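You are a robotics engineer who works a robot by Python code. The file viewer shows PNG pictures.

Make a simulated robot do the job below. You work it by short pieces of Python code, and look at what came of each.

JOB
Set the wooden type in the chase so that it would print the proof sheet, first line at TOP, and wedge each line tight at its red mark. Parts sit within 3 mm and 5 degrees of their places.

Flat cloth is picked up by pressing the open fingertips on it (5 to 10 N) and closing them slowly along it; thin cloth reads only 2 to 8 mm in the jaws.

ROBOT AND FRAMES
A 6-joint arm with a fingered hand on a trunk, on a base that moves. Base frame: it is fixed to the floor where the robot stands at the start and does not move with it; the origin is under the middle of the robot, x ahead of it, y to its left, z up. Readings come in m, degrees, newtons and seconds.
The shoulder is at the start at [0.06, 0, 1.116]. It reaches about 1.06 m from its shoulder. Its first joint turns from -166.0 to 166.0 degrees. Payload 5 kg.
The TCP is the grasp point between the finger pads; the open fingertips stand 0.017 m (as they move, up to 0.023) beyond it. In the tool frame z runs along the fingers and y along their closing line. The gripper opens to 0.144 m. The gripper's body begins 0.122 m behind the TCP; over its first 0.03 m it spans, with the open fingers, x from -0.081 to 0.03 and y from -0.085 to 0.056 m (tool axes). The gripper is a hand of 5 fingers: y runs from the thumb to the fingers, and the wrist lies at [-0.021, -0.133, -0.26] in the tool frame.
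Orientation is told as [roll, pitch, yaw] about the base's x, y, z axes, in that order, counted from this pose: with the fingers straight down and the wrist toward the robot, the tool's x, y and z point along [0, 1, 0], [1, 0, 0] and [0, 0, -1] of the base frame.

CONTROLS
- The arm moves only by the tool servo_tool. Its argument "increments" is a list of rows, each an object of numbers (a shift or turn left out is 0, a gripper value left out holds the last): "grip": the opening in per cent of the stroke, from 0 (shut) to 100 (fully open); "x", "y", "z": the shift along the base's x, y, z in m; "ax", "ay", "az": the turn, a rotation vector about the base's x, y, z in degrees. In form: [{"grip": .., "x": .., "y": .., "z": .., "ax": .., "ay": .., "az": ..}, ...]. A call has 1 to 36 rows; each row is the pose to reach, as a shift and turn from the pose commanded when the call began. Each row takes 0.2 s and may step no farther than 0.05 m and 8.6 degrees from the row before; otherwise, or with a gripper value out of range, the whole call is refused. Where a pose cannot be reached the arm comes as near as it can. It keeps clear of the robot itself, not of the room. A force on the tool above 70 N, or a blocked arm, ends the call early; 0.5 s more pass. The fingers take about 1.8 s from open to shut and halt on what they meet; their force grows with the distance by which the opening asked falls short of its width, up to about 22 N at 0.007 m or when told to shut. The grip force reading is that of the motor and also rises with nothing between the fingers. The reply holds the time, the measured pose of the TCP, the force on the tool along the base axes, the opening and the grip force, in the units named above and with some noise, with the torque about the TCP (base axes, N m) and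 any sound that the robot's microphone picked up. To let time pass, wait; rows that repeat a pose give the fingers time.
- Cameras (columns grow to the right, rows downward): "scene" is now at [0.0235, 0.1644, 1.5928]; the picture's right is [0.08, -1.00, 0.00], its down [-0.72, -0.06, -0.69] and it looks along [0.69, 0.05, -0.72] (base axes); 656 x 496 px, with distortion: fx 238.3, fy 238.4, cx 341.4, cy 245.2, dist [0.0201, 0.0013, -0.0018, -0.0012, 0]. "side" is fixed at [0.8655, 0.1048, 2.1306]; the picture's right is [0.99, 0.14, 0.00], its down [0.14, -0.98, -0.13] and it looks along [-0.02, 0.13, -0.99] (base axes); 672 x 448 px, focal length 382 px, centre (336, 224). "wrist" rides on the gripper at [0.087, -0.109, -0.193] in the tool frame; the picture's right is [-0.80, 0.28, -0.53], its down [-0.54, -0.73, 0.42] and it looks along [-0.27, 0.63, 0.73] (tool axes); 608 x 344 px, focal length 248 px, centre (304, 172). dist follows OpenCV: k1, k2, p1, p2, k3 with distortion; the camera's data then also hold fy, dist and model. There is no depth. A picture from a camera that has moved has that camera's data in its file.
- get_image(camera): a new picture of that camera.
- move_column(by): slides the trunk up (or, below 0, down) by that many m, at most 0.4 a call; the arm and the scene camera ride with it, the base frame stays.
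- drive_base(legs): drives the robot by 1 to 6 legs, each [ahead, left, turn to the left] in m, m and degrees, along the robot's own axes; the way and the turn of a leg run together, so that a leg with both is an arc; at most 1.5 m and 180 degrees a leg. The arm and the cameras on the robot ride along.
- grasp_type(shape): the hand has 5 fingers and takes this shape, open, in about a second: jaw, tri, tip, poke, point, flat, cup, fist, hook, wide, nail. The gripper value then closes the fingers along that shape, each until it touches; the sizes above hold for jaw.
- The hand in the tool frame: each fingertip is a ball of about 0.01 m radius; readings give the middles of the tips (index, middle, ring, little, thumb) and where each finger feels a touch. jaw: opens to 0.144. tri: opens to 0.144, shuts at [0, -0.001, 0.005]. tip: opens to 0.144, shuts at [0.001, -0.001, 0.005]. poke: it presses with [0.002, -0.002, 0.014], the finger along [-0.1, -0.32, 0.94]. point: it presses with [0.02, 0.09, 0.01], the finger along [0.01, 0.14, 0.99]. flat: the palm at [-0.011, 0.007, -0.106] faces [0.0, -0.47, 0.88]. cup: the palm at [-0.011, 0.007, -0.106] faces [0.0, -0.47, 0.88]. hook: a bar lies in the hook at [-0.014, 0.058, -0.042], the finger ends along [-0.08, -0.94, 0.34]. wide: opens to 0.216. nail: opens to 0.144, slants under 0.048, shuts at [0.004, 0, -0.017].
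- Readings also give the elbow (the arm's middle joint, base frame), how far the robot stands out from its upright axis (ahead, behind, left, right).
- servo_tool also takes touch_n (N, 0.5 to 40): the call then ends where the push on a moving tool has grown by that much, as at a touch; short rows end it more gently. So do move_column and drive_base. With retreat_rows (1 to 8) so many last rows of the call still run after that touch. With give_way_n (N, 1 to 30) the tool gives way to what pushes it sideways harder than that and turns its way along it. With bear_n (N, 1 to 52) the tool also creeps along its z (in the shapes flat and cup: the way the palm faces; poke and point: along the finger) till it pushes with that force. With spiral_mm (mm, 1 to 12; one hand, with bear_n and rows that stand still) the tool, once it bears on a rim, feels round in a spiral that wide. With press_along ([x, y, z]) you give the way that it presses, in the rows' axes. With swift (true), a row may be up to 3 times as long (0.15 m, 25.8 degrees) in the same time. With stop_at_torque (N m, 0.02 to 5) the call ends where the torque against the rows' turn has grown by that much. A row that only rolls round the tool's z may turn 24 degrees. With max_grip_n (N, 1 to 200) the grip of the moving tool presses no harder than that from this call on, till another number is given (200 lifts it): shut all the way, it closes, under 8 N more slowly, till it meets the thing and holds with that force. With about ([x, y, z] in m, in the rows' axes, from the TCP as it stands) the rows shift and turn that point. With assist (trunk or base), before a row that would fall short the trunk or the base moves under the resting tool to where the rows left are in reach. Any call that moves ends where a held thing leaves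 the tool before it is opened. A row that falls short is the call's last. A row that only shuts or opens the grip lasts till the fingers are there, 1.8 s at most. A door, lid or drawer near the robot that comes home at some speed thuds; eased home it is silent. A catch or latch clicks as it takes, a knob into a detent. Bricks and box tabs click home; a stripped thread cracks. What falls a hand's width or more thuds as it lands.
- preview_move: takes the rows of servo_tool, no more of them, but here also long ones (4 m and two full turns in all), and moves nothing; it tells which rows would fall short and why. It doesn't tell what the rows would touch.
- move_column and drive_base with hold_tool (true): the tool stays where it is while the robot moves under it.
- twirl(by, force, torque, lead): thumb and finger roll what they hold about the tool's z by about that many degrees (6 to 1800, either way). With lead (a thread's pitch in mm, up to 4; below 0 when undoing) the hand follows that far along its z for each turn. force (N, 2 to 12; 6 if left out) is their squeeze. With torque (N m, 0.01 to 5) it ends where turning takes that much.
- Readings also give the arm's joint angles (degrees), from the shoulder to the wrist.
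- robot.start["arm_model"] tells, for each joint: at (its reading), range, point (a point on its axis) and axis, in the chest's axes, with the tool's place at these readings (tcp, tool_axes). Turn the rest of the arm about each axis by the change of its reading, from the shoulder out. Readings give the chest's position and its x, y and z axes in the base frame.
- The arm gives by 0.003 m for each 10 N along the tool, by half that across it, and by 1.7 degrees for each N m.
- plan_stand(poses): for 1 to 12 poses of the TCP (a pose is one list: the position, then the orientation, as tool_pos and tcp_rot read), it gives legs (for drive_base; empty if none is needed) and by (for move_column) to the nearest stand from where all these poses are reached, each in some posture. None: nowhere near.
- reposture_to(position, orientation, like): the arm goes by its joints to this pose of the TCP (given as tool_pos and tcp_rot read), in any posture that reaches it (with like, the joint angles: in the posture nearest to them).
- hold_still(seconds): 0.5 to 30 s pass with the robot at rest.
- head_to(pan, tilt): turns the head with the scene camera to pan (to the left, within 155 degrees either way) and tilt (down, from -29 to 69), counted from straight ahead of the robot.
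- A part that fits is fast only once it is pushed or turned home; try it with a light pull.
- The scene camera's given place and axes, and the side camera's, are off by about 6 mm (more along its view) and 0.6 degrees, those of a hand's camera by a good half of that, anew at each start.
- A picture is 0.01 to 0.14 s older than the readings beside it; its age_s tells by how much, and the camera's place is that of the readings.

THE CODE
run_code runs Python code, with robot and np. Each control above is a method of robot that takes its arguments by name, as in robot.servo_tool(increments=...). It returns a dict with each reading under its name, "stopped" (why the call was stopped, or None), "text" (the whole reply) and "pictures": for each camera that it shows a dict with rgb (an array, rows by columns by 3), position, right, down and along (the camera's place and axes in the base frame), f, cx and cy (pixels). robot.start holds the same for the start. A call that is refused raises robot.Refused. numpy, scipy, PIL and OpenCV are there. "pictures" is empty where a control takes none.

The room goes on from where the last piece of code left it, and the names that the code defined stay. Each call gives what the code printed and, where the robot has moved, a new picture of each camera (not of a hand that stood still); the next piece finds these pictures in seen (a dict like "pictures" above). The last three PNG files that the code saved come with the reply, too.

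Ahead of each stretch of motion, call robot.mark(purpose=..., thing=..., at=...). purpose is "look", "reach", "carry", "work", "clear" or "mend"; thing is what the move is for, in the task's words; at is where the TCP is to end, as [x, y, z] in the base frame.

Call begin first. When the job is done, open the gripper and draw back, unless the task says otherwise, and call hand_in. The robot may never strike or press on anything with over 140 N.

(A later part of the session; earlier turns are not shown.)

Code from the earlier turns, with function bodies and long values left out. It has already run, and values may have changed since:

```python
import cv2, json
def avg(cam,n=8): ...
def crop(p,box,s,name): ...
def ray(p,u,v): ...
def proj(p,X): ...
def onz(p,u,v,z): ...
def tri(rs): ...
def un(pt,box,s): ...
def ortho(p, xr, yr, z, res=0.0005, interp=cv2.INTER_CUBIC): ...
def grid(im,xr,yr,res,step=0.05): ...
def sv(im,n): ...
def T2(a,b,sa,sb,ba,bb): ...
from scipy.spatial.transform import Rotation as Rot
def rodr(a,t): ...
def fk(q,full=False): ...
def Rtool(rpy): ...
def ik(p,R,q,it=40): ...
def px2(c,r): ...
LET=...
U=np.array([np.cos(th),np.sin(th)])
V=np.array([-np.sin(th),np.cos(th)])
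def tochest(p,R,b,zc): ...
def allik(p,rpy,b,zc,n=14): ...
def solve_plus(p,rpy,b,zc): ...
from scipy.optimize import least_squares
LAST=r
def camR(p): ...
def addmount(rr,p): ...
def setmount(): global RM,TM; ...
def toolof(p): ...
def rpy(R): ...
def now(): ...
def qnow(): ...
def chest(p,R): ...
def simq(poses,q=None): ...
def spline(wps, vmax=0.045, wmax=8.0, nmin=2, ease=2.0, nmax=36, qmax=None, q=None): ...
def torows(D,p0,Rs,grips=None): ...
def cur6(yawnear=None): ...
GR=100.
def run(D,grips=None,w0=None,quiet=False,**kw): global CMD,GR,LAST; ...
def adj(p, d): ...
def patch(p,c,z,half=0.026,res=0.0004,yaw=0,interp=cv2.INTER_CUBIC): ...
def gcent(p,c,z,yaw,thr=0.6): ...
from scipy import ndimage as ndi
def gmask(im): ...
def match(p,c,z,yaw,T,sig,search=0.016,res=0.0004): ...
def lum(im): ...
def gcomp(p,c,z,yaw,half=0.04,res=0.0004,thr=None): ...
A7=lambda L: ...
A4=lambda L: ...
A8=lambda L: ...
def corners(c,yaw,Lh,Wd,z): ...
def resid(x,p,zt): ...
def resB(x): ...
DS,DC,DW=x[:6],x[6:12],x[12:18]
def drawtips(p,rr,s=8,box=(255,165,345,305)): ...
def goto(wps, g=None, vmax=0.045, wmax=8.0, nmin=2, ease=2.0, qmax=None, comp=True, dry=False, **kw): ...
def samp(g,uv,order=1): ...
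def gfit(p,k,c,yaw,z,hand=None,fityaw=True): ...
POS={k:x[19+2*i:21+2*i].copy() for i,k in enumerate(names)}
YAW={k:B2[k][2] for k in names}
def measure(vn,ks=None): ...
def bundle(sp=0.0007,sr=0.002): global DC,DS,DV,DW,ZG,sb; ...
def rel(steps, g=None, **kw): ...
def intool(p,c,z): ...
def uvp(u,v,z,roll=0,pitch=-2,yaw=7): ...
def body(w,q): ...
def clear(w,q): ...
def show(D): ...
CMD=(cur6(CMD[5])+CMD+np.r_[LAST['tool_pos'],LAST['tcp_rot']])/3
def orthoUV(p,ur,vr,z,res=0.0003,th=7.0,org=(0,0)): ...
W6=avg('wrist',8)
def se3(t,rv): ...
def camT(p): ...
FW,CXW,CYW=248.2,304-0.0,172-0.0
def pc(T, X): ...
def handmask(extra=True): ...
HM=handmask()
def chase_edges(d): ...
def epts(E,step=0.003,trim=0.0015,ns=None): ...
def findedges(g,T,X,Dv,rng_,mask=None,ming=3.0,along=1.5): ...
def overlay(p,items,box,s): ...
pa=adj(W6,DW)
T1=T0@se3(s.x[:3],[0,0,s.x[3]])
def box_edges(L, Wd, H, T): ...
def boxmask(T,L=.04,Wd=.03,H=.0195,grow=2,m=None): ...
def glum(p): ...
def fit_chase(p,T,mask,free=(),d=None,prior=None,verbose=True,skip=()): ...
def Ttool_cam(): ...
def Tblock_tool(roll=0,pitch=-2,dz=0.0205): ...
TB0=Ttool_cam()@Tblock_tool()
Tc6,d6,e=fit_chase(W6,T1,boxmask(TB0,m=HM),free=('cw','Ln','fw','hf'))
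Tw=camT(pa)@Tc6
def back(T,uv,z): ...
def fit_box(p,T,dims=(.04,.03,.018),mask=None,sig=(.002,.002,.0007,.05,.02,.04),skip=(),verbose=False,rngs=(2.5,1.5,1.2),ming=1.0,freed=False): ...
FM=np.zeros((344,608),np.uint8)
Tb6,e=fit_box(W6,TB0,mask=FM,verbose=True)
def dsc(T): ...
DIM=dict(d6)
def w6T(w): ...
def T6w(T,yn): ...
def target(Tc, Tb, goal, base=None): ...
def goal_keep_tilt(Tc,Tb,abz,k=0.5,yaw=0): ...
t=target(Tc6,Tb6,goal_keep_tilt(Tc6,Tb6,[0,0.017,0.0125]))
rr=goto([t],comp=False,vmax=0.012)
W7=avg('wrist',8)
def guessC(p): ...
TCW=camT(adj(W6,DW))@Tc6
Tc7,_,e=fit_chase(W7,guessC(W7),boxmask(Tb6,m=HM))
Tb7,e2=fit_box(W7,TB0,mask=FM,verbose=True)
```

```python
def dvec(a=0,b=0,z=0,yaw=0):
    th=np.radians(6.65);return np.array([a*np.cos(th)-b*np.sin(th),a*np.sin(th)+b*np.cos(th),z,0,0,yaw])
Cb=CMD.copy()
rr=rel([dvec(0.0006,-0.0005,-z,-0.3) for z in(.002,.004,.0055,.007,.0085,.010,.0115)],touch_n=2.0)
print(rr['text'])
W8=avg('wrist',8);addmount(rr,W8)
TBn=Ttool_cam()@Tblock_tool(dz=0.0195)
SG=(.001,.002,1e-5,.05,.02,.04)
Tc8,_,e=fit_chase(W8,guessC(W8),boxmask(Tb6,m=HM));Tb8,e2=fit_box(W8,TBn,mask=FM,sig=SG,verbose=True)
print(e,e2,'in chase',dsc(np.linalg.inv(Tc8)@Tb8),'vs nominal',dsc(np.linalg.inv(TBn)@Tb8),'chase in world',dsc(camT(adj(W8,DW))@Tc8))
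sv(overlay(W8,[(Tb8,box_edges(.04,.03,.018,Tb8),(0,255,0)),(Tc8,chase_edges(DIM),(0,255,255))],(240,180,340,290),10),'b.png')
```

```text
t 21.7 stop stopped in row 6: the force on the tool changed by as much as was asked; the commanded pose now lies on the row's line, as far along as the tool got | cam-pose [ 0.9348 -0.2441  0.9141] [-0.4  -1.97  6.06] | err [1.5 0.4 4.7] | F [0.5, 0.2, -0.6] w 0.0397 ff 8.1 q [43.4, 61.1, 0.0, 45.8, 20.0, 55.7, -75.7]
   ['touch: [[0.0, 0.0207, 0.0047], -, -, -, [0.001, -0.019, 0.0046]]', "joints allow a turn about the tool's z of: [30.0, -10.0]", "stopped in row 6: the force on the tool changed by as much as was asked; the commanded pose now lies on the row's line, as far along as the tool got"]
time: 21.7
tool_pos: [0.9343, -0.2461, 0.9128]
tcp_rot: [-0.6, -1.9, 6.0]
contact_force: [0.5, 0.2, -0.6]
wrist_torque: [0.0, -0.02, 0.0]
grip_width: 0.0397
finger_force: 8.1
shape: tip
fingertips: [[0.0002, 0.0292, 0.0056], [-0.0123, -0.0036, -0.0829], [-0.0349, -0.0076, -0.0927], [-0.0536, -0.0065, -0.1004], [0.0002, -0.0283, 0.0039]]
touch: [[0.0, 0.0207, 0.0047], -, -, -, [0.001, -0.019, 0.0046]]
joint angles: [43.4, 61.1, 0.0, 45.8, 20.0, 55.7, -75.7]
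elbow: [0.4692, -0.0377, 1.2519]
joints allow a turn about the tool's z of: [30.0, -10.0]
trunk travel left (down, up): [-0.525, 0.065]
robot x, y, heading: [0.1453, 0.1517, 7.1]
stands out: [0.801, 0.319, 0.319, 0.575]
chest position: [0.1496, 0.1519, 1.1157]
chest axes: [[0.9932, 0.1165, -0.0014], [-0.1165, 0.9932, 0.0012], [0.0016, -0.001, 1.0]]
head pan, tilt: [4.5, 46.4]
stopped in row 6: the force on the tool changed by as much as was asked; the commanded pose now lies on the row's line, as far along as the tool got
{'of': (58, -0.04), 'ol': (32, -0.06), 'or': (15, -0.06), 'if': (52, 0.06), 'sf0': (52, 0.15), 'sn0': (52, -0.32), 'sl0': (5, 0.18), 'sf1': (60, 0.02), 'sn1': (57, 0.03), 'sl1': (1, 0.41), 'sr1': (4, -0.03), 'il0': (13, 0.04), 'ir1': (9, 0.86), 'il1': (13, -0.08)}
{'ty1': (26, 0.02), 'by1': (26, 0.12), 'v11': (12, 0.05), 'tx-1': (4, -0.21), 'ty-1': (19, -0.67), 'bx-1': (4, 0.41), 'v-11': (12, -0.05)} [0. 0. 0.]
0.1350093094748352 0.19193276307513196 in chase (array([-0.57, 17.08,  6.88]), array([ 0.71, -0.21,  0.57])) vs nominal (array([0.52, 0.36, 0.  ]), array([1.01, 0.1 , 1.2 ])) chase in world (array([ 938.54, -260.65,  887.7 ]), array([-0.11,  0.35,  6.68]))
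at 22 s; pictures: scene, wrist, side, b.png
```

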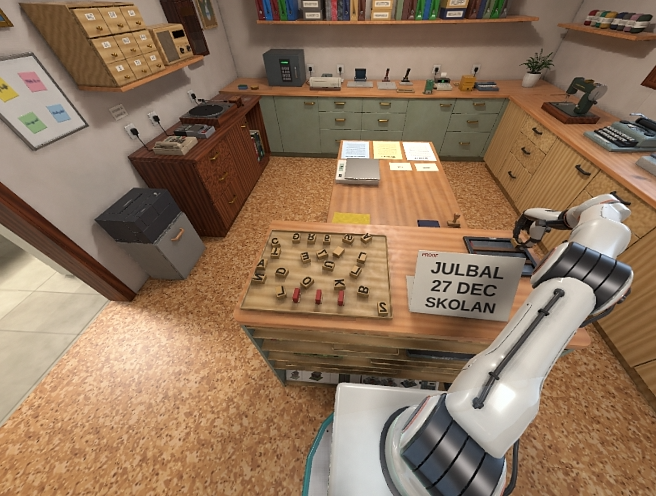

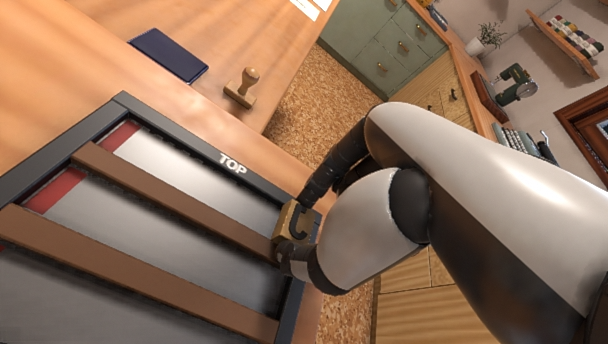

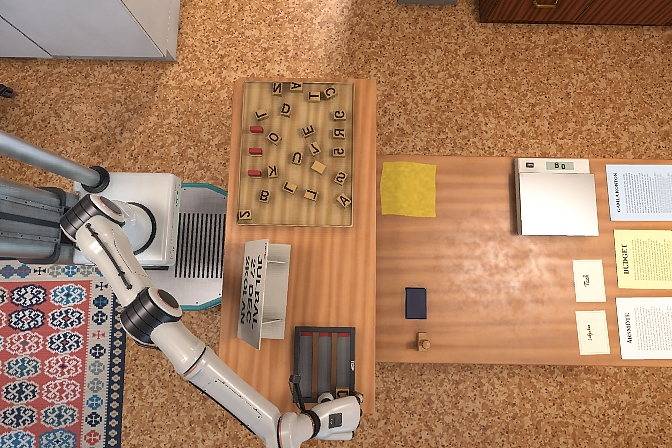

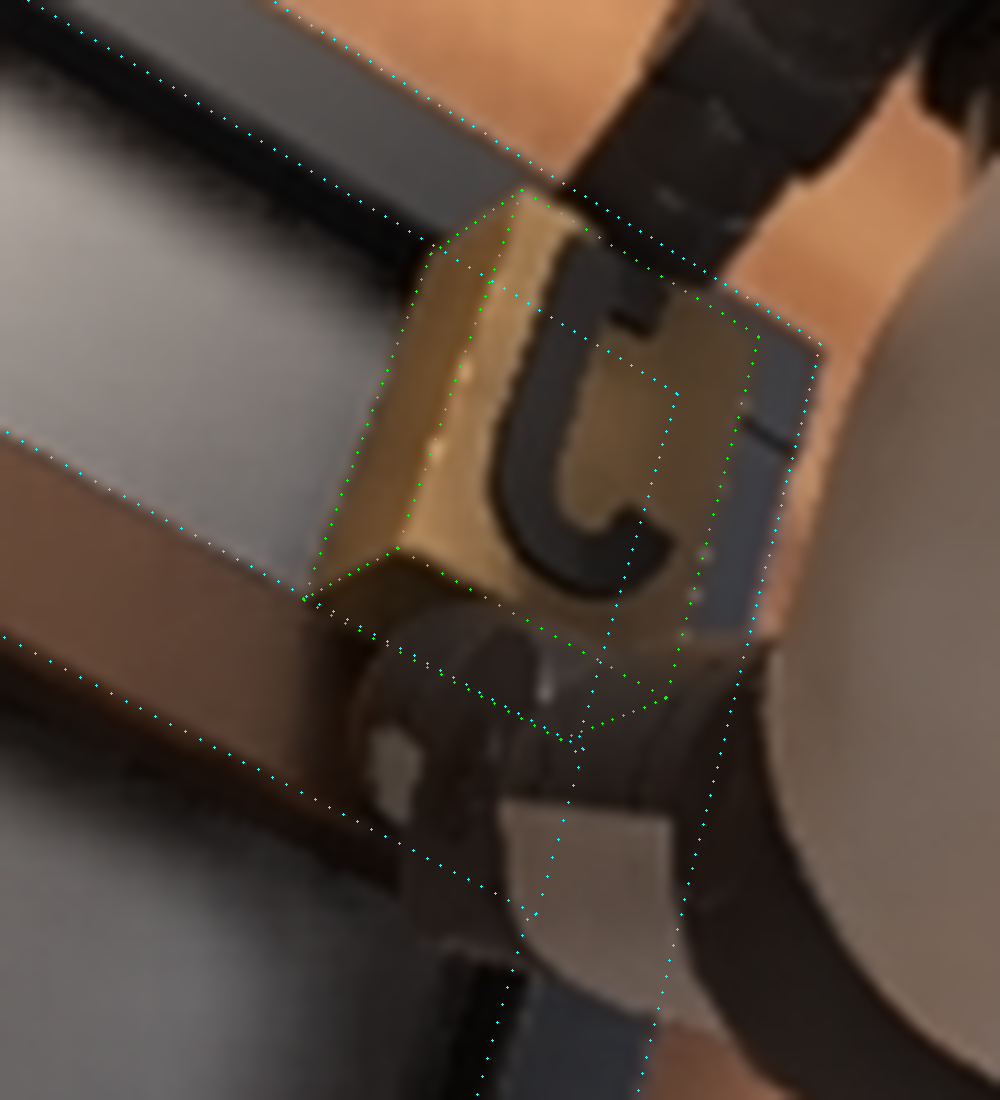

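```python
def big(p,box,s,gam=0.6):
    x0,y0,x1,y1=box
    im=cv2.resize(np.ascontiguousarray(p['rgb'][y0:y1,x0:x1]),None,fx=s,fy=s,interpolation=cv2.INTER_LANCZOS4)
    return (255*(im/255.)**gam).astype(np.uint8)
W8b=avg('wrist',24)
sv(np.hstack([big(W7,(258,190,308,280),12),big(W8b,(258,190,308,280),12)]),'a.png')
def shift(pa_,pb_,box):
    x0,y0,x1,y1=box;a=glum(pa_)[y0:y1,x0:x1].astype(np.float32);b_=glum(pb_)[y0:y1,x0:x1].astype(np.float32)
    M=np.eye(2,3,dtype=np.float32);_,M=cv2.findTransformECC(a,b_,M,cv2.MOTION_TRANSLATION,(3,100,1e-6),None,1);return M[:,2]
for nm,bx in dict(glyph=(286,212,310,242),thumb=(290,255,325,275),index=(305,175,330,195),palm=(385,170,430,240)).items(): print(nm,shift(W6,W7,bx),shift(W7,W8b,bx))
```

```text
glyph [ 0.0114 -0.0027] [ 0.0475 -0.3469]
thumb [-0.0153 -0.0442] [-0.0177 -0.0487]
index [0.0952 0.065 ] [-1.8977  2.5788]
palm [ 0.0096 -0.0343] [-0.0002 -0.0281]
at 22 s; pictures: a.png
```

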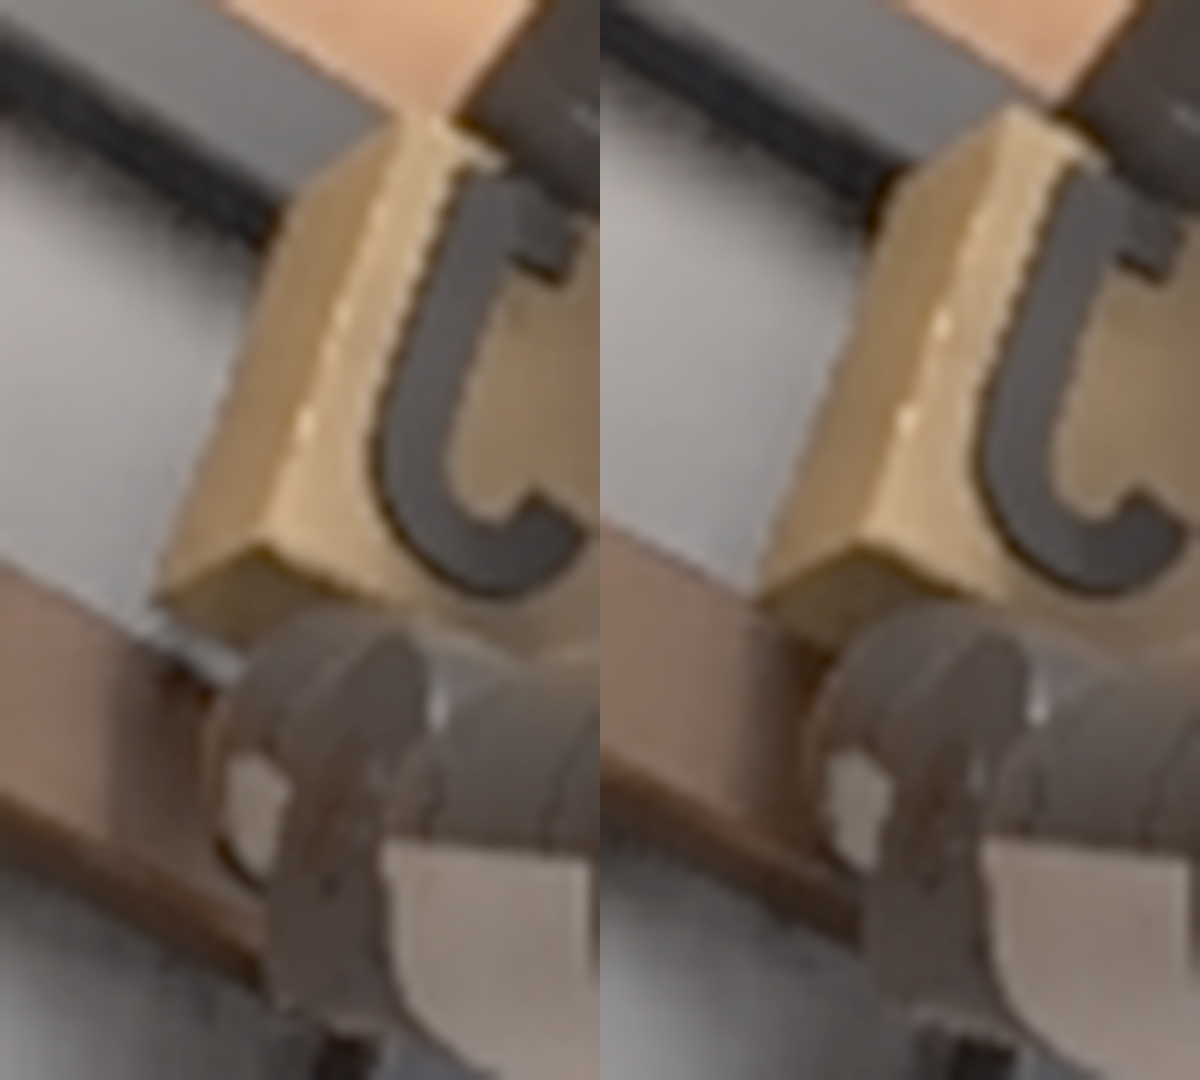

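```python
rr=rel([dvec(0.0011,0,0.0003,-0.3)]+[dvec(0.0011,-0.0003,-z,-0.3) for z in(.001,.002,.003,.004,.005,.006)],touch_n=2.0)
print(rr['text'])
W9=avg('wrist',16);addmount(rr,W9)
TBn=Ttool_cam()@Tblock_tool(dz=0.0184)
Tc9,_,e=fit_chase(W9,guessC(W9),boxmask(Tb6,m=HM));Tb9,e2=fit_box(W9,TBn,mask=FM,sig=SG,verbose=True)
print(e,e2,'in chase',dsc(np.linalg.inv(Tc9)@Tb9),'vs nominal',dsc(np.linalg.inv(TBn)@Tb9),'chase in world',dsc(camT(adj(W9,DW))@Tc9))
print('hand moved',dsc(np.linalg.inv(Tc9)@Ttool_cam())[0]-dsc(np.linalg.inv(Tc8)@Ttool_cam())[0],shift(W8b,W9,(286,212,310,242)))
sv(np.hstack([big(W8b,(258,190,308,280),12),big(W9,(258,190,308,280),12)]),'a.png')
```

```text
t 23.2 stop stopped in row 5: the force on the tool changed by as much as was asked; the commanded pose now lies on the row's line, as far along as the tool got | cam-pose [ 0.9356 -0.2444  0.9125] [-0.27 -2.24  5.7 ] | err [-0.3 -0.1  4.5] | F [-0.1, 0.0, 1.4] w 0.0397 ff 8.6 q [43.4, 61.2, 0.0, 45.8, 20.3, 55.3, -75.4]
   ['touch: [[0.0006, 0.0206, 0.0045], -, -, -, [0.0003, -0.0205, 0.0063]]', "joints allow a turn about the tool's z of: [30.0, -10.0]", "stopped in row 5: the force on the tool changed by as much as was asked; the commanded pose now lies on the row's line, as far along as the tool got"]
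time: 23.2
tool_pos: [0.9352, -0.2453, 0.9122]
tcp_rot: [-0.3, -2.0, 5.7]
contact_force: [-0.1, 0.0, 1.4]
wrist_torque: [0.02, 0.05, 0.0]
grip_width: 0.0397
finger_force: 8.6
shape: tip
fingertips: [[0.0002, 0.0292, 0.0056], [-0.0123, -0.0036, -0.0829], [-0.0349, -0.0076, -0.0927], [-0.0536, -0.0065, -0.1004], [0.0002, -0.0283, 0.0039]]
touch: [[0.0006, 0.0206, 0.0045], -, -, -, [0.0003, -0.0205, 0.0063]]
joint angles: [43.4, 61.2, 0.0, 45.8, 20.3, 55.3, -75.4]
elbow: [0.4711, -0.039, 1.2512]
joints allow a turn about the tool's z of: [30.0, -10.0]
trunk travel left (down, up): [-0.525, 0.065]
robot x, y, heading: [0.1453, 0.1517, 7.1]
stands out: [0.803, 0.319, 0.319, 0.575]
chest position: [0.1495, 0.152, 1.1158]
chest axes: [[0.9932, 0.1166, -0.0014], [-0.1166, 0.9932, 0.0011], [0.0015, -0.001, 1.0]]
head pan, tilt: [4.5, 46.4]
stopped in row 5: the force on the tool changed by as much as was asked; the commanded pose now lies on the row's line, as far along as the tool got
{'of': (58, -0.05), 'ol': (31, 0.0), 'or': (15, -0.08), 'if': (52, 0.06), 'sf0': (51, 0.13), 'sn0': (51, -0.46), 'sl0': (5, 0.17), 'sf1': (59, -0.01), 'sn1': (55, 0.05), 'sl1': (1, 0.27), 'sr1': (4, 0.12), 'il0': (13, 0.03), 'ir1': (6, 0.95), 'il1': (13, -0.09)}
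{'ty1': (26, 0.02), 'by1': (26, 0.1), 'v11': (12, 0.05), 'tx-1': (4, -0.23), 'ty-1': (19, -0.58), 'bx-1': (4, 0.58), 'v-11': (12, -0.08)} [0. 0. 0.]
0.12254010051249581 0.1524965018902685 in chase (array([ 0.24, 17.92,  6.62]), array([ 0.48, -0.19,  0.29])) vs nominal (array([-0.13,  0.6 ,  0.  ]), array([0.64, 0.27, 1.27])) chase in world (array([ 938.14, -261.62,  887.53]), array([-0.12,  0.23,  6.67]))
hand moved [ 1.4   0.55 -1.36] [0.0884 0.019 ]
at 23 s; pictures: scene, wrist, side, a.png
```

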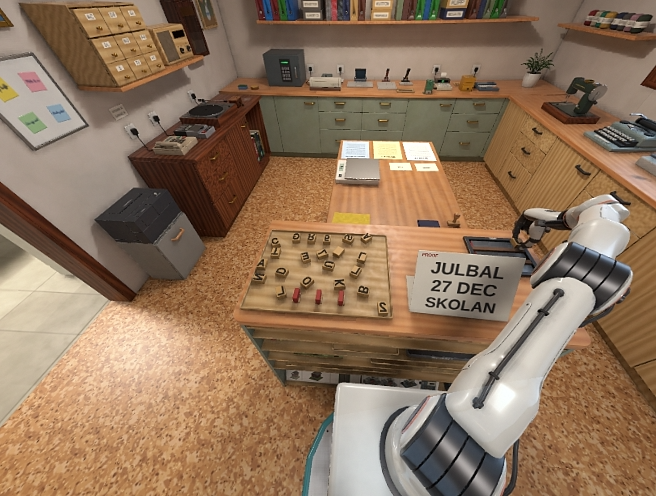

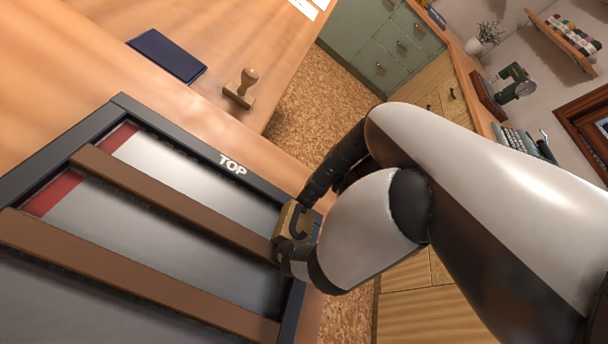

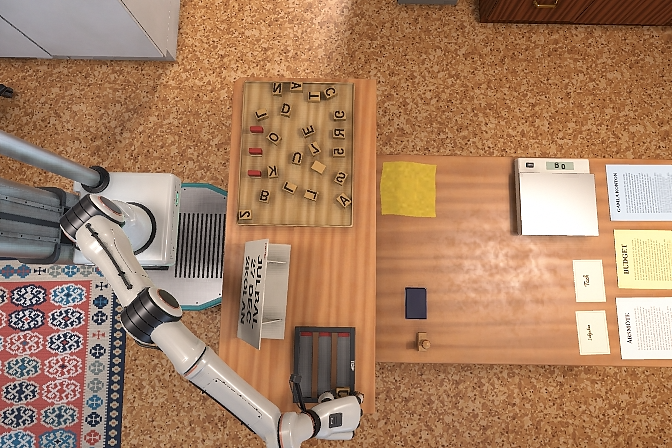

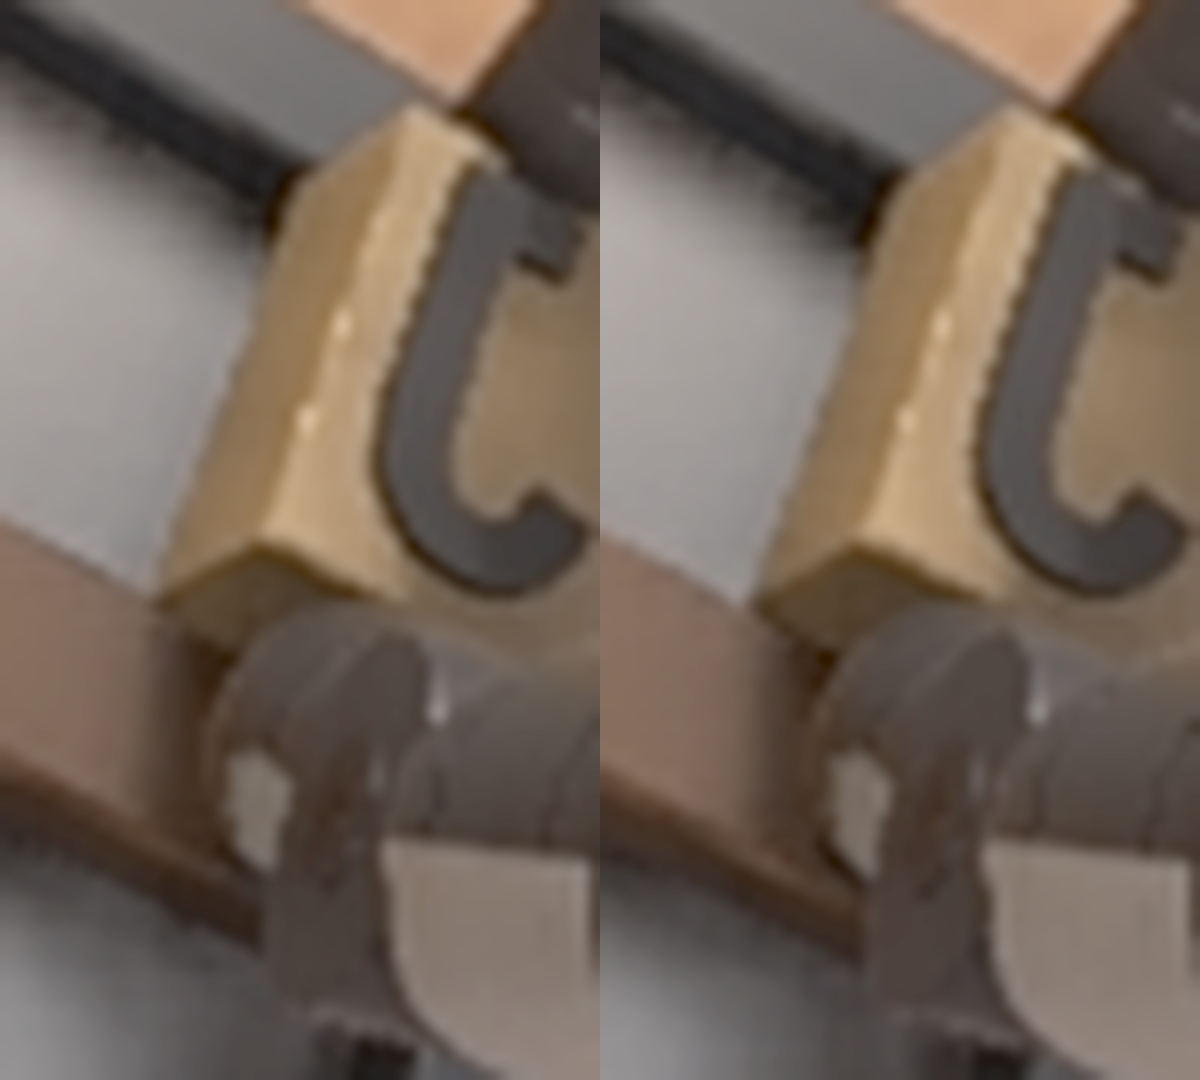

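```python
rr=rel([dvec(0,-0.0012,0.0003),dvec(0,-0.0023,0.0003),dvec(0,-0.0023,0.0003)],g=[0,0,34])
print(rr['text'])
W10=avg('wrist',16);addmount(rr,W10)
Tc10,_,e=fit_chase(W10,guessC(W10),boxmask(Tc9@se3([0,.0155,0],[0,0,0]),m=boxmask(Tb6,m=HM)))
Tj=Tc10@se3([0,.0155,-0.001],[0,0,0])
sv(np.hstack([big(W10,(255,185,325,280),9),overlay(W10,[(Tj,box_edges(.04,.03,.018,Tj),(0,255,0)),(Tc10,chase_edges(DIM),(0,255,255))],(255,185,325,280),9)]),'a.png')
```

```text
t 25.0 stop None | cam-pose [ 0.9359 -0.2466  0.9119] [-0.21 -2.22  5.75] | err [ 0.   0.1 -0.9] | F [0.3, -1.4, 0.1] w 0.0482 ff 0.1 q [43.5, 61.5, 0.0, 45.4, 20.3, 55.5, -75.5]
   ["joints allow a turn about the tool's z of: [30.0, -10.0]"]
time: 25.0
tool_pos: [0.9369, -0.2464, 0.9118]
tcp_rot: [-0.3, -2.2, 5.7]
contact_force: [0.3, -1.4, 0.1]
wrist_torque: [0.01, 0.02, 0.0]
grip_width: 0.0482
finger_force: 0.1
shape: tip
fingertips: [[0.0001, 0.034, 0.0062], [-0.0124, -0.0063, -0.0717], [-0.0347, -0.0114, -0.0857], [-0.0523, -0.01, -0.0948], [0.001, -0.0356, 0.004]]
joint angles: [43.5, 61.5, 0.0, 45.4, 20.3, 55.5, -75.5]
elbow: [0.4667, -0.036, 1.2496]
joints allow a turn about the tool's z of: [30.0, -10.0]
trunk travel left (down, up): [-0.525, 0.065]
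robot x, y, heading: [0.1453, 0.1517, 7.1]
stands out: [0.805, 0.319, 0.319, 0.577]
chest position: [0.1495, 0.1519, 1.1157]
chest axes: [[0.9932, 0.1165, -0.0014], [-0.1165, 0.9932, 0.0012], [0.0015, -0.001, 1.0]]
head pan, tilt: [4.5, 46.4]
{'of': (59, -0.04), 'ol': (32, -0.06), 'or': (14, -0.16), 'if': (52, 0.06), 'sf0': (52, 0.14), 'sn0': (51, -0.44), 'sl0': (5, 0.11), 'sf1': (59, 0.0), 'sn1': (54, 0.03), 'sr1': (4, 0.08), 'il0': (13, 0.01), 'ir1': (5, 0.67), 'il1': (13, -0.04)}
at 25 s; pictures: scene, wrist, side, a.png
```

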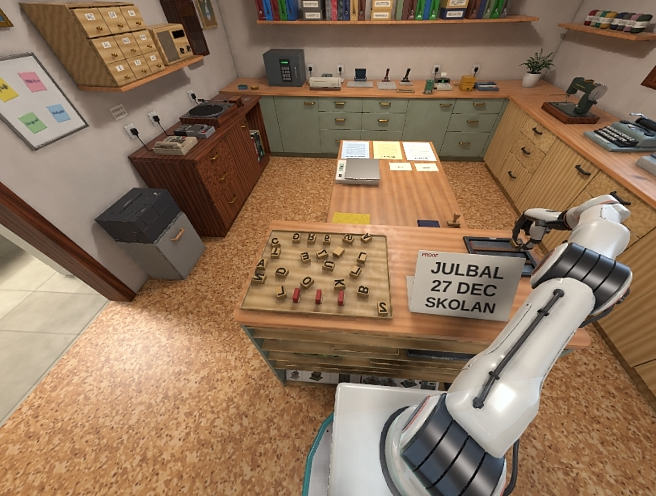

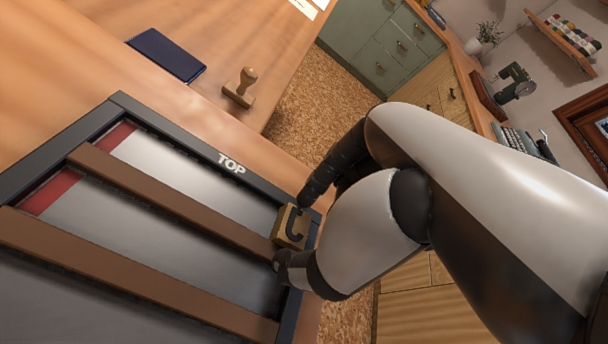

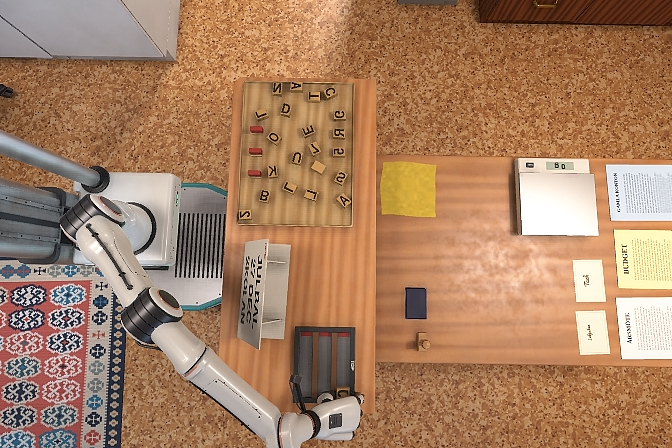

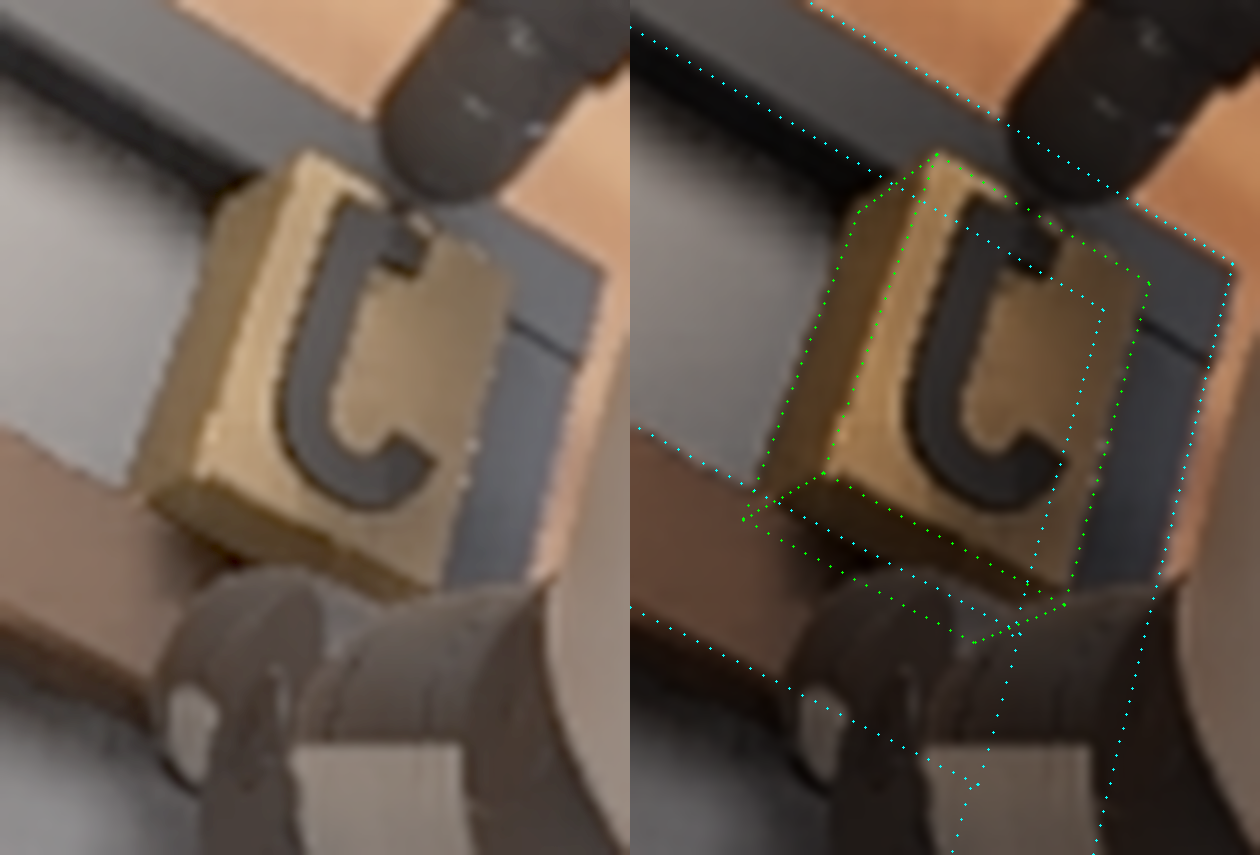

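```python
def fit_box(p,T,dims=(.04,.03,.018),mask=None,sig=(.002,.002,.0007,.05,.02,.04),skip=(),verbose=False,rngs=(2.5,1.5,1.2),ming=1.0,prior=None,efun=None):
    g=glum(p);dims=np.array(dims);C=se3([0,0,dims[2]-.003],[0,0,0]);Ci=np.linalg.inv(C)
    T0=T.copy() if prior is None else prior
    e=Ci@np.linalg.inv(T0)@T@C;x=np.r_[e[:3,3],Rot.from_matrix(e[:3,:3]).as_rotvec()]
    mk=lambda x:T0@C@se3(x[:3],x[3:6])@Ci
    for rng_ in rngs:
        T=mk(x);E=(efun or box_edges)(*dims,T);X,Dv,I=epts(E,0.0015,0.002)
        q,n,ok,gr=findedges(g,T,X,Dv,rng_,mask,ming=ming,along=1.0)
        for i,e in enumerate(E):
            if e[2] in skip: ok&=I!=i
        cnt=np.bincount(I[ok],minlength=len(E));w=1/np.sqrt(np.maximum(cnt[I],4)/4.)
        wr=np.ones(len(I))
        for it in range(3):
            f=lambda x:np.r_[(((pc(mk(x),X)-q)*n).sum(1)*w*wr)[ok]/0.3,x/np.array(sig)]
            x=least_squares(f,x,x_scale=[1e-3]*3+[1e-2]*3).x
            r_=((pc(mk(x),X)-q)*n).sum(1);wr=1/np.sqrt(1+(r_/0.5)**2)
    if verbose: print({E[i][2]:(int((I[ok]==i).sum()),round(float(np.median(r_[ok&(I==i)])),2)) for i in sorted(set(I[ok]))})
    return mk(x),float(np.median(np.abs(r_[ok])))
def coarse(p,T,mask,dims=(.04,.03,.018),rad=0.006,yr=6,efun=None):
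    g=lum(p['rgb']);dark=cv2.dilate(((g<75)&((p['rgb'][...,0].astype(int)-p['rgb'][...,2])<32)).astype(np.uint8),np.ones((3,3),np.uint8))
    G=ndi.gaussian_filter(glum(p),0.7);gy,gx=np.gradient(G);bad=(dark|mask).astype(float)
    E=(efun or box_edges)(*dims,T);X,Dv,I=epts(E,0.003,0.002);best=(-1,None)
    for yw in np.arange(-yr,yr+.1,2):
        T1=T@se3([0,0,0],[0,0,np.radians(yw)]);uv0=pc(T1,X);tn=pc(T1,X+Dv*1e-4)-uv0;tn/=np.linalg.norm(tn,axis=1)[:,None]
        for a in np.arange(-rad,rad+1e-6,.001):
            for b_ in np.arange(-rad,rad+1e-6,.001):
                uv=pc(T1,X+[a,b_,0]);ok=samp(bad,uv,0)<.5
                v=np.clip(-samp(gx,uv)*tn[:,1]+samp(gy,uv)*tn[:,0],-4,4)*ok
                sc=np.abs(np.bincount(I,v)).sum()
                if sc>best[0]: best=(sc,T1@se3([a,b_,0],[0,0,0]))
    return best[1]
Tj,e=fit_box(W10,Tc10@se3([0,.0155,-0.001],[0,0,0]),mask=FM,sig=(.001,.002,.001,.002,.002,.03),skip=('bx-1',),verbose=True);print('J in chase',dsc(np.linalg.inv(Tc10)@Tj))
ZF=0.886
POSE={}
for k,(c,y) in LET.items(): POSE[k]=np.r_[POS[k] if k in POS else c+[0.0055,0.0005],YAW.get(k,y)]
POSE['sp'][2]=-22
def Tworld(k,z=None): return se3(np.r_[POSE[k][:2],ZF if z is None else z],[0,0,np.radians(POSE[k][2])])
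def est(n=1):
    # best guess of the real tool pose from the reading, the camera pose and the command
    c=cur6(CMD[5]);r_=np.r_[LAST['tool_pos'],LAST['tcp_rot']];r_[5]+=360*np.round((c[5]-r_[5])/360)
    return 0.6*c+0.4*r_
def vias(w):
    # way points between the chase and a tray pose w (listed from the chase outward)
    u,v=w[:2]@U,w[:2]@V;y=w[5]
    a=uvp(0.89,-0.10,0.962,w[3]*0.8,w[4],7+(y-7)*0.08)
    b=uvp(max(0.84,min(u,0.89)),0.13,0.975,w[3],w[4],7+(y-7)*(0.25 if v>0.4 else 0.4))
    return [a,b]
def plan_out(k,roll=0,pitch=-2,zh=0.932):
    w=np.r_[POSE[k][:2],zh,roll,pitch,POSE[k][2]];v=vias(w)
    near=w+(v[-1]-w)*np.r_[[0.12]*2,0,0,0,0.08];near[2]=0.958
    return [CMD+[0,0,0.028,0,0,0]]+v+[near,w]
CMD=est()
D=goto(plan_out('U'),qmax=14,comp=False,dry=True)
```

```text
{'tx1': (18, -0.62), 'ty1': (26, 0.45), 'by1': (24, 0.53), 'v11': (9, 0.81), 'tx-1': (2, -0.6), 'ty-1': (18, 0.37), 'v-11': (10, 0.03)}
J in chase (array([ 0. , 15.5, -1. ]), array([ 0.,  0., -0.]))
[ 0.936 -0.246  0.923] [-0.2 -2.2  5.7] [ 43  60  46  20  56 -75] 0.0001 0.112 cam
[ 0.934 -0.232  0.947] [-0.2 -2.2  5.5] [ 43  56  50  19  56 -74] 0.0000 0.115 cam
[ 0.928 -0.188  0.952] [-0.2 -2.1  4.7] [ 40  49  62  22  49 -72] 0.0000 0.107 cam
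[ 0.922 -0.144  0.955] [-0.1 -2.1  3.7] [ 37  43  71  25  43 -69] 0.0001 0.108 cam
[ 0.915 -0.1    0.957] [-0.1 -2.1  2.7] [ 33  38  79  26  37 -65] 0.0000 0.097 arm4
[ 0.908 -0.056  0.959] [-0.  -2.   1.5] [ 30  34  86  26  32 -59] 0.0000 0.094 arm4
[ 0.9   -0.012  0.961] [-0.  -2.   0.1] [ 26  30  92  24  27 -51] 0.0001 0.092 arm4
[0.89  0.031 0.964] [ 0. -2. -2.] [ 22  27  97  19  23 -39] 0.0000 0.089 arm4
[0.883 0.059 0.966] [ 0.  -2.  -4.5] [ 18  24 100  10  20 -25] 0.0000 0.086 arm4
[0.876 0.079 0.967] [ 0.  -2.  -6.7] [ 16  22 103   0  18 -11] 0.0000 0.084 arm4
[0.871 0.096 0.968] [ 0.  -2.  -8.9] [ 13  21 104 -10  18   3] 0.0001 0.082 arm4
[0.865 0.113 0.97 ] [  0.   -2.  -11.2] [ 11  20 106 -21  18  17] 0.0000 0.080 arm4
[0.859 0.13  0.971] [  0.   -2.  -13.9] [  8  19 107 -32  20  31] 0.0000 0.078 arm4
[0.851 0.151 0.972] [  0.   -2.  -17.2] [  5  18 109 -43  23  45] 0.0001 0.076 arm4
[0.84  0.179 0.974] [  0.   -2.  -22.1] [  0  17 110 -53  29  59] 0.0000 0.073 arm4
[0.823 0.218 0.975] [  0.   -2.  -29.4] [ -6  17 110 -61  39  71] 0.0000 0.076 hand
[0.806 0.258 0.975] [  0.   -2.  -37.2] [-13  18 108 -64  50  80] 0.0000 0.080 hand
[0.789 0.291 0.974] [  0.   -2.  -45.2] [-19  20 106 -66  60  85] 0.0000 0.079 fing
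[0.773 0.321 0.973] [  0.   -2.  -53.2] [-23  22 102 -66  70  89] 0.0000 0.090 fing
[0.757 0.349 0.971] [  0.   -2.  -61.1] [-27  26  98 -66  80  93] 0.0000 0.111 fing
[0.741 0.377 0.968] [  0.   -2.  -69.1] [-30  29  93 -65  89  96] 0.0000 0.139 fing
[0.724 0.406 0.965] [  0.  -2. -77.] [-33  33  87 -65  98  99] 0.0000 0.172 fing
[0.705 0.44  0.958] [  0.  -2. -85.] [-36  37  81 -64 107 102] 0.0000 0.213 fing
[0.692 0.464 0.94 ] [  0.   -2.  -89.1] [-38  41  77 -63 110 105] 0.0000 0.241 fing
[0.688 0.471 0.932] [  0.  -2. -90.] [-38  42  77 -63 111 106] 0.0000 0.249 fing
every row is in reach
fingertips at the last pose, as now bent (base frame): [[0.687, 0.435, 0.928], [0.676, 0.478, 1.004], [0.653, 0.483, 1.018], [0.635, 0.483, 1.027], [0.687, 0.505, 0.927]]
at 25 s; pictures: scene, wrist, side
```

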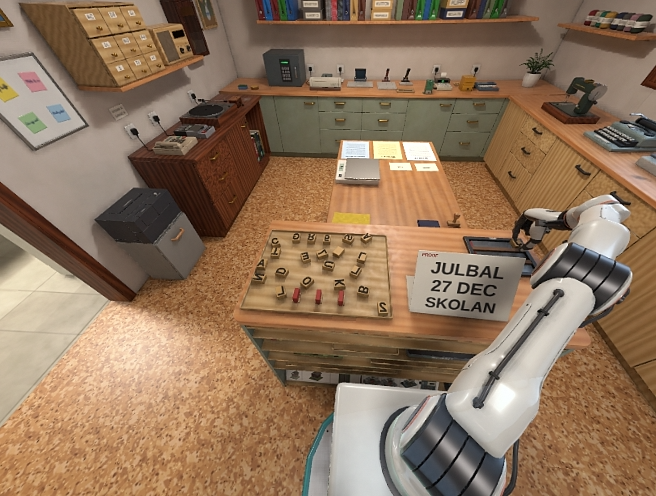

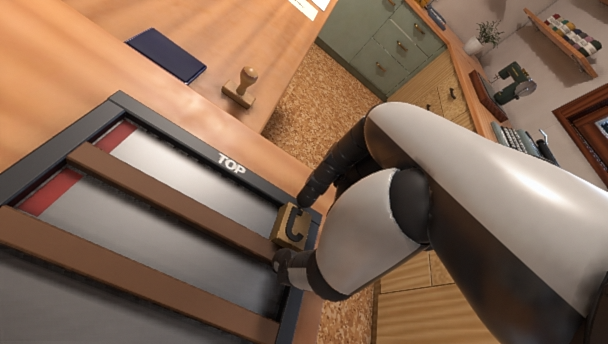

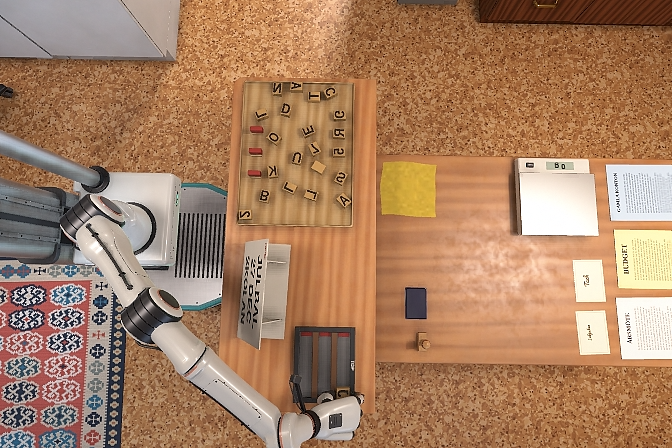

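```python
def gn(f,x,h,n=3):
    x=np.array(x,float)
    for _ in range(n):
        r0=f(x);Jm=np.stack([(f(x+np.eye(len(x))[i]*h[i])-r0)/h[i] for i in range(len(x))],1)
        x=x-np.linalg.lstsq(Jm,r0,rcond=None)[0]
    return x
def fit_box(p,T,dims=(.04,.03,.018),mask=None,sig=(.002,.002,.0007,.05,.02,.04),skip=(),verbose=False,rngs=(2.5,1.5,1.2),ming=1.0,prior=None,efun=None):
    g=glum(p);dims=np.array(dims);C=se3([0,0,dims[2]-.003],[0,0,0]);Ci=np.linalg.inv(C)
    T0=T.copy() if prior is None else prior
    e=Ci@np.linalg.inv(T0)@T@C;x=np.r_[e[:3,3],Rot.from_matrix(e[:3,:3]).as_rotvec()]
    mk=lambda x:T0@C@se3(x[:3],x[3:6])@Ci
    for rng_ in rngs:
        T=mk(x);E=(efun or box_edges)(*dims,T);X,Dv,I=epts(E,0.0015,0.002)
        q,n,ok,gr=findedges(g,T,X,Dv,rng_,mask,ming=ming,along=1.0)
        for i,e in enumerate(E):
            if e[2] in skip: ok&=I!=i
        cnt=np.bincount(I[ok],minlength=len(E));w=1/np.sqrt(np.maximum(cnt[I],4)/4.)
        wr=np.ones(len(I))
        for it in range(4):
            f=lambda x:np.r_[(((pc(mk(x),X)-q)*n).sum(1)*w*wr)[ok]/0.3,x/np.array(sig)]
            x=gn(f,x,[1e-6]*3+[1e-5]*3,1)
            r_=((pc(mk(x),X)-q)*n).sum(1);wr=1/np.sqrt(1+(r_/0.5)**2)
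    if verbose: print({E[i][2]:(int((I[ok]==i).sum()),round(float(np.median(r_[ok&(I==i)])),2)) for i in sorted(set(I[ok]))})
    return mk(x),float(np.median(np.abs(r_[ok])))
Tj,e=fit_box(W10,Tc10@se3([0,.0155,-0.001],[0,0,0]),mask=FM,sig=(.001,.002,.001,.002,.002,.03),skip=('bx-1',),verbose=True);print('J in chase',dsc(np.linalg.inv(Tc10)@Tj))
FF=np.array([0.003,-0.001,-0.001,0,0,0])   # real minus commanded on the way to the chase
def longmove(wps,ff,g=None,**kw):
    n=len(wps);W=[np.array(w,float)-ff*min(1,i/(n-2)) for i,w in enumerate(wps)]
    D=spline([CMD]+W,0.045,8.0,2,2.0,qmax=14)
    Q,E=simq([(w[:3],Rtool(w[3:])) for w in D]);cl=min(clear(w,q) for w,q in zip(D,Q))
    print('rows',len(D),'ikerr %.4f'%E.max(),'clear %.3f %s'%cl,'qend',np.round(Q[-1]),'min|q6|',np.abs(Q[:,4]).min().round())
    assert len(D)<=36 and E.max()<0.002 and cl[0]>kw.pop('minclear',0.02)
    pv=robot.preview_move(increments=torows(D,CMD[:3],Rtool(CMD[3:])))['text'];assert pv.startswith('every row is in reach'),pv
    gr=None if g is None else np.r_[[GR]*2,np.linspace(GR,g,len(D)-4),[g]*2]
    rr=run(D,gr,**kw);print('   real-wanted',np.round((est()-wps[-1])*[1e3,1e3,1e3,1,1,1],1));return rr
OM=np.zeros((344,608),np.uint8)  # hand with the pinch opened
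cv2.fillPoly(OM,[np.array([(295,194),(312,165),(335,138),(380,98),(608,98),(608,344),(270,344),(270,256),(278,248),(290,248),(300,250),(317,248),(320,215),(311,207),(298,207)])],1)
def look_tray(k,dims=(.04,.03,.018),roll=0,efun=None,skip=()):
    global WP,TBW
    WP=avg('wrist',8);addmount(LAST,WP);e_=est()
    Tcam=w6T(e_)@np.linalg.inv(Ttool_cam())
    T=np.linalg.inv(Tcam)@Tworld(k);T=coarse(WP,T,OM,dims,efun=efun)
    T,e=fit_box(WP,T,dims,mask=OM,sig=(.003,.003,1e-5,.002,.002,.06),verbose=True,efun=efun,skip=skip)
    Tw=Tcam@T;y=Rot.from_matrix(Tw[:3,:3]).as_euler('xyz',degrees=True)[2];y+=360*np.round((POSE[k][2]-y)/360)
    new=np.r_[Tw[:2,3],y];print(k,'seen at',new,'change',np.round((new-POSE[k])*[1e3,1e3,1],1),'res',round(e,2));POSE[k]=new;TBW=T
    c=pc(T,np.array([[0,0,.009]]))[0].astype(int);bx=(c[0]-40,c[1]-42,c[0]+40,c[1]+42)
    sv(overlay(WP,[(T,(efun or box_edges)(*dims,T),(0,255,0))],bx,7),'a.png');return e
robot.mark(purpose='reach',thing='type U',at=[float(POSE['U'][0]),float(POSE['U'][1]),0.906])
rr=longmove(plan_out('U'),-FF,g=38)
look_tray('U')
```

```text
{'tx1': (10, -0.09), 'ty1': (26, 0.03), 'by1': (25, 0.25), 'v11': (9, -0.12), 'tx-1': (3, -0.17), 'ty-1': (19, 0.01), 'v-11': (11, -0.19)}
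J in chase (array([ 0.46, 16.14, -0.37]), array([0.01, 0.  , 1.37]))
rows 25 ikerr 0.0001 clear 0.074 arm4 qend [-38.  43.  76. -63. 111. 106.] min|q6| 18.0
t 31.2 stop None | cam-pose [0.6897 0.469  0.931 ] [ -0.28  -2.34 -90.02] | err [-1.6 -0.5  0. ] | F [-0.6, -0.3, 0.1] w 0.053 ff 0.1 q [-37.5, 42.4, 0.0, 76.3, -62.6, 110.8, 105.1]
   ["joints allow a turn about the tool's z of: [100.0, -110.0]"]
   real-wanted [ 1.2 -1.5 -0.8 -0.3 -0.3 -0. ]
{'tx1': (19, 0.34), 'ty1': (26, 0.12), 'by1': (13, 0.23), 'v11': (10, -0.34), 'tx-1': (8, -0.13), 'ty-1': (19, 0.09), 'bx-1': (11, -0.0), 'v-11': (11, -0.08)}
U seen at [  0.6887   0.47   -94.4944] change [ 0.4 -0.5 -4.5] res 0.17
at 31 s; pictures: scene, wrist, side, a.png
```

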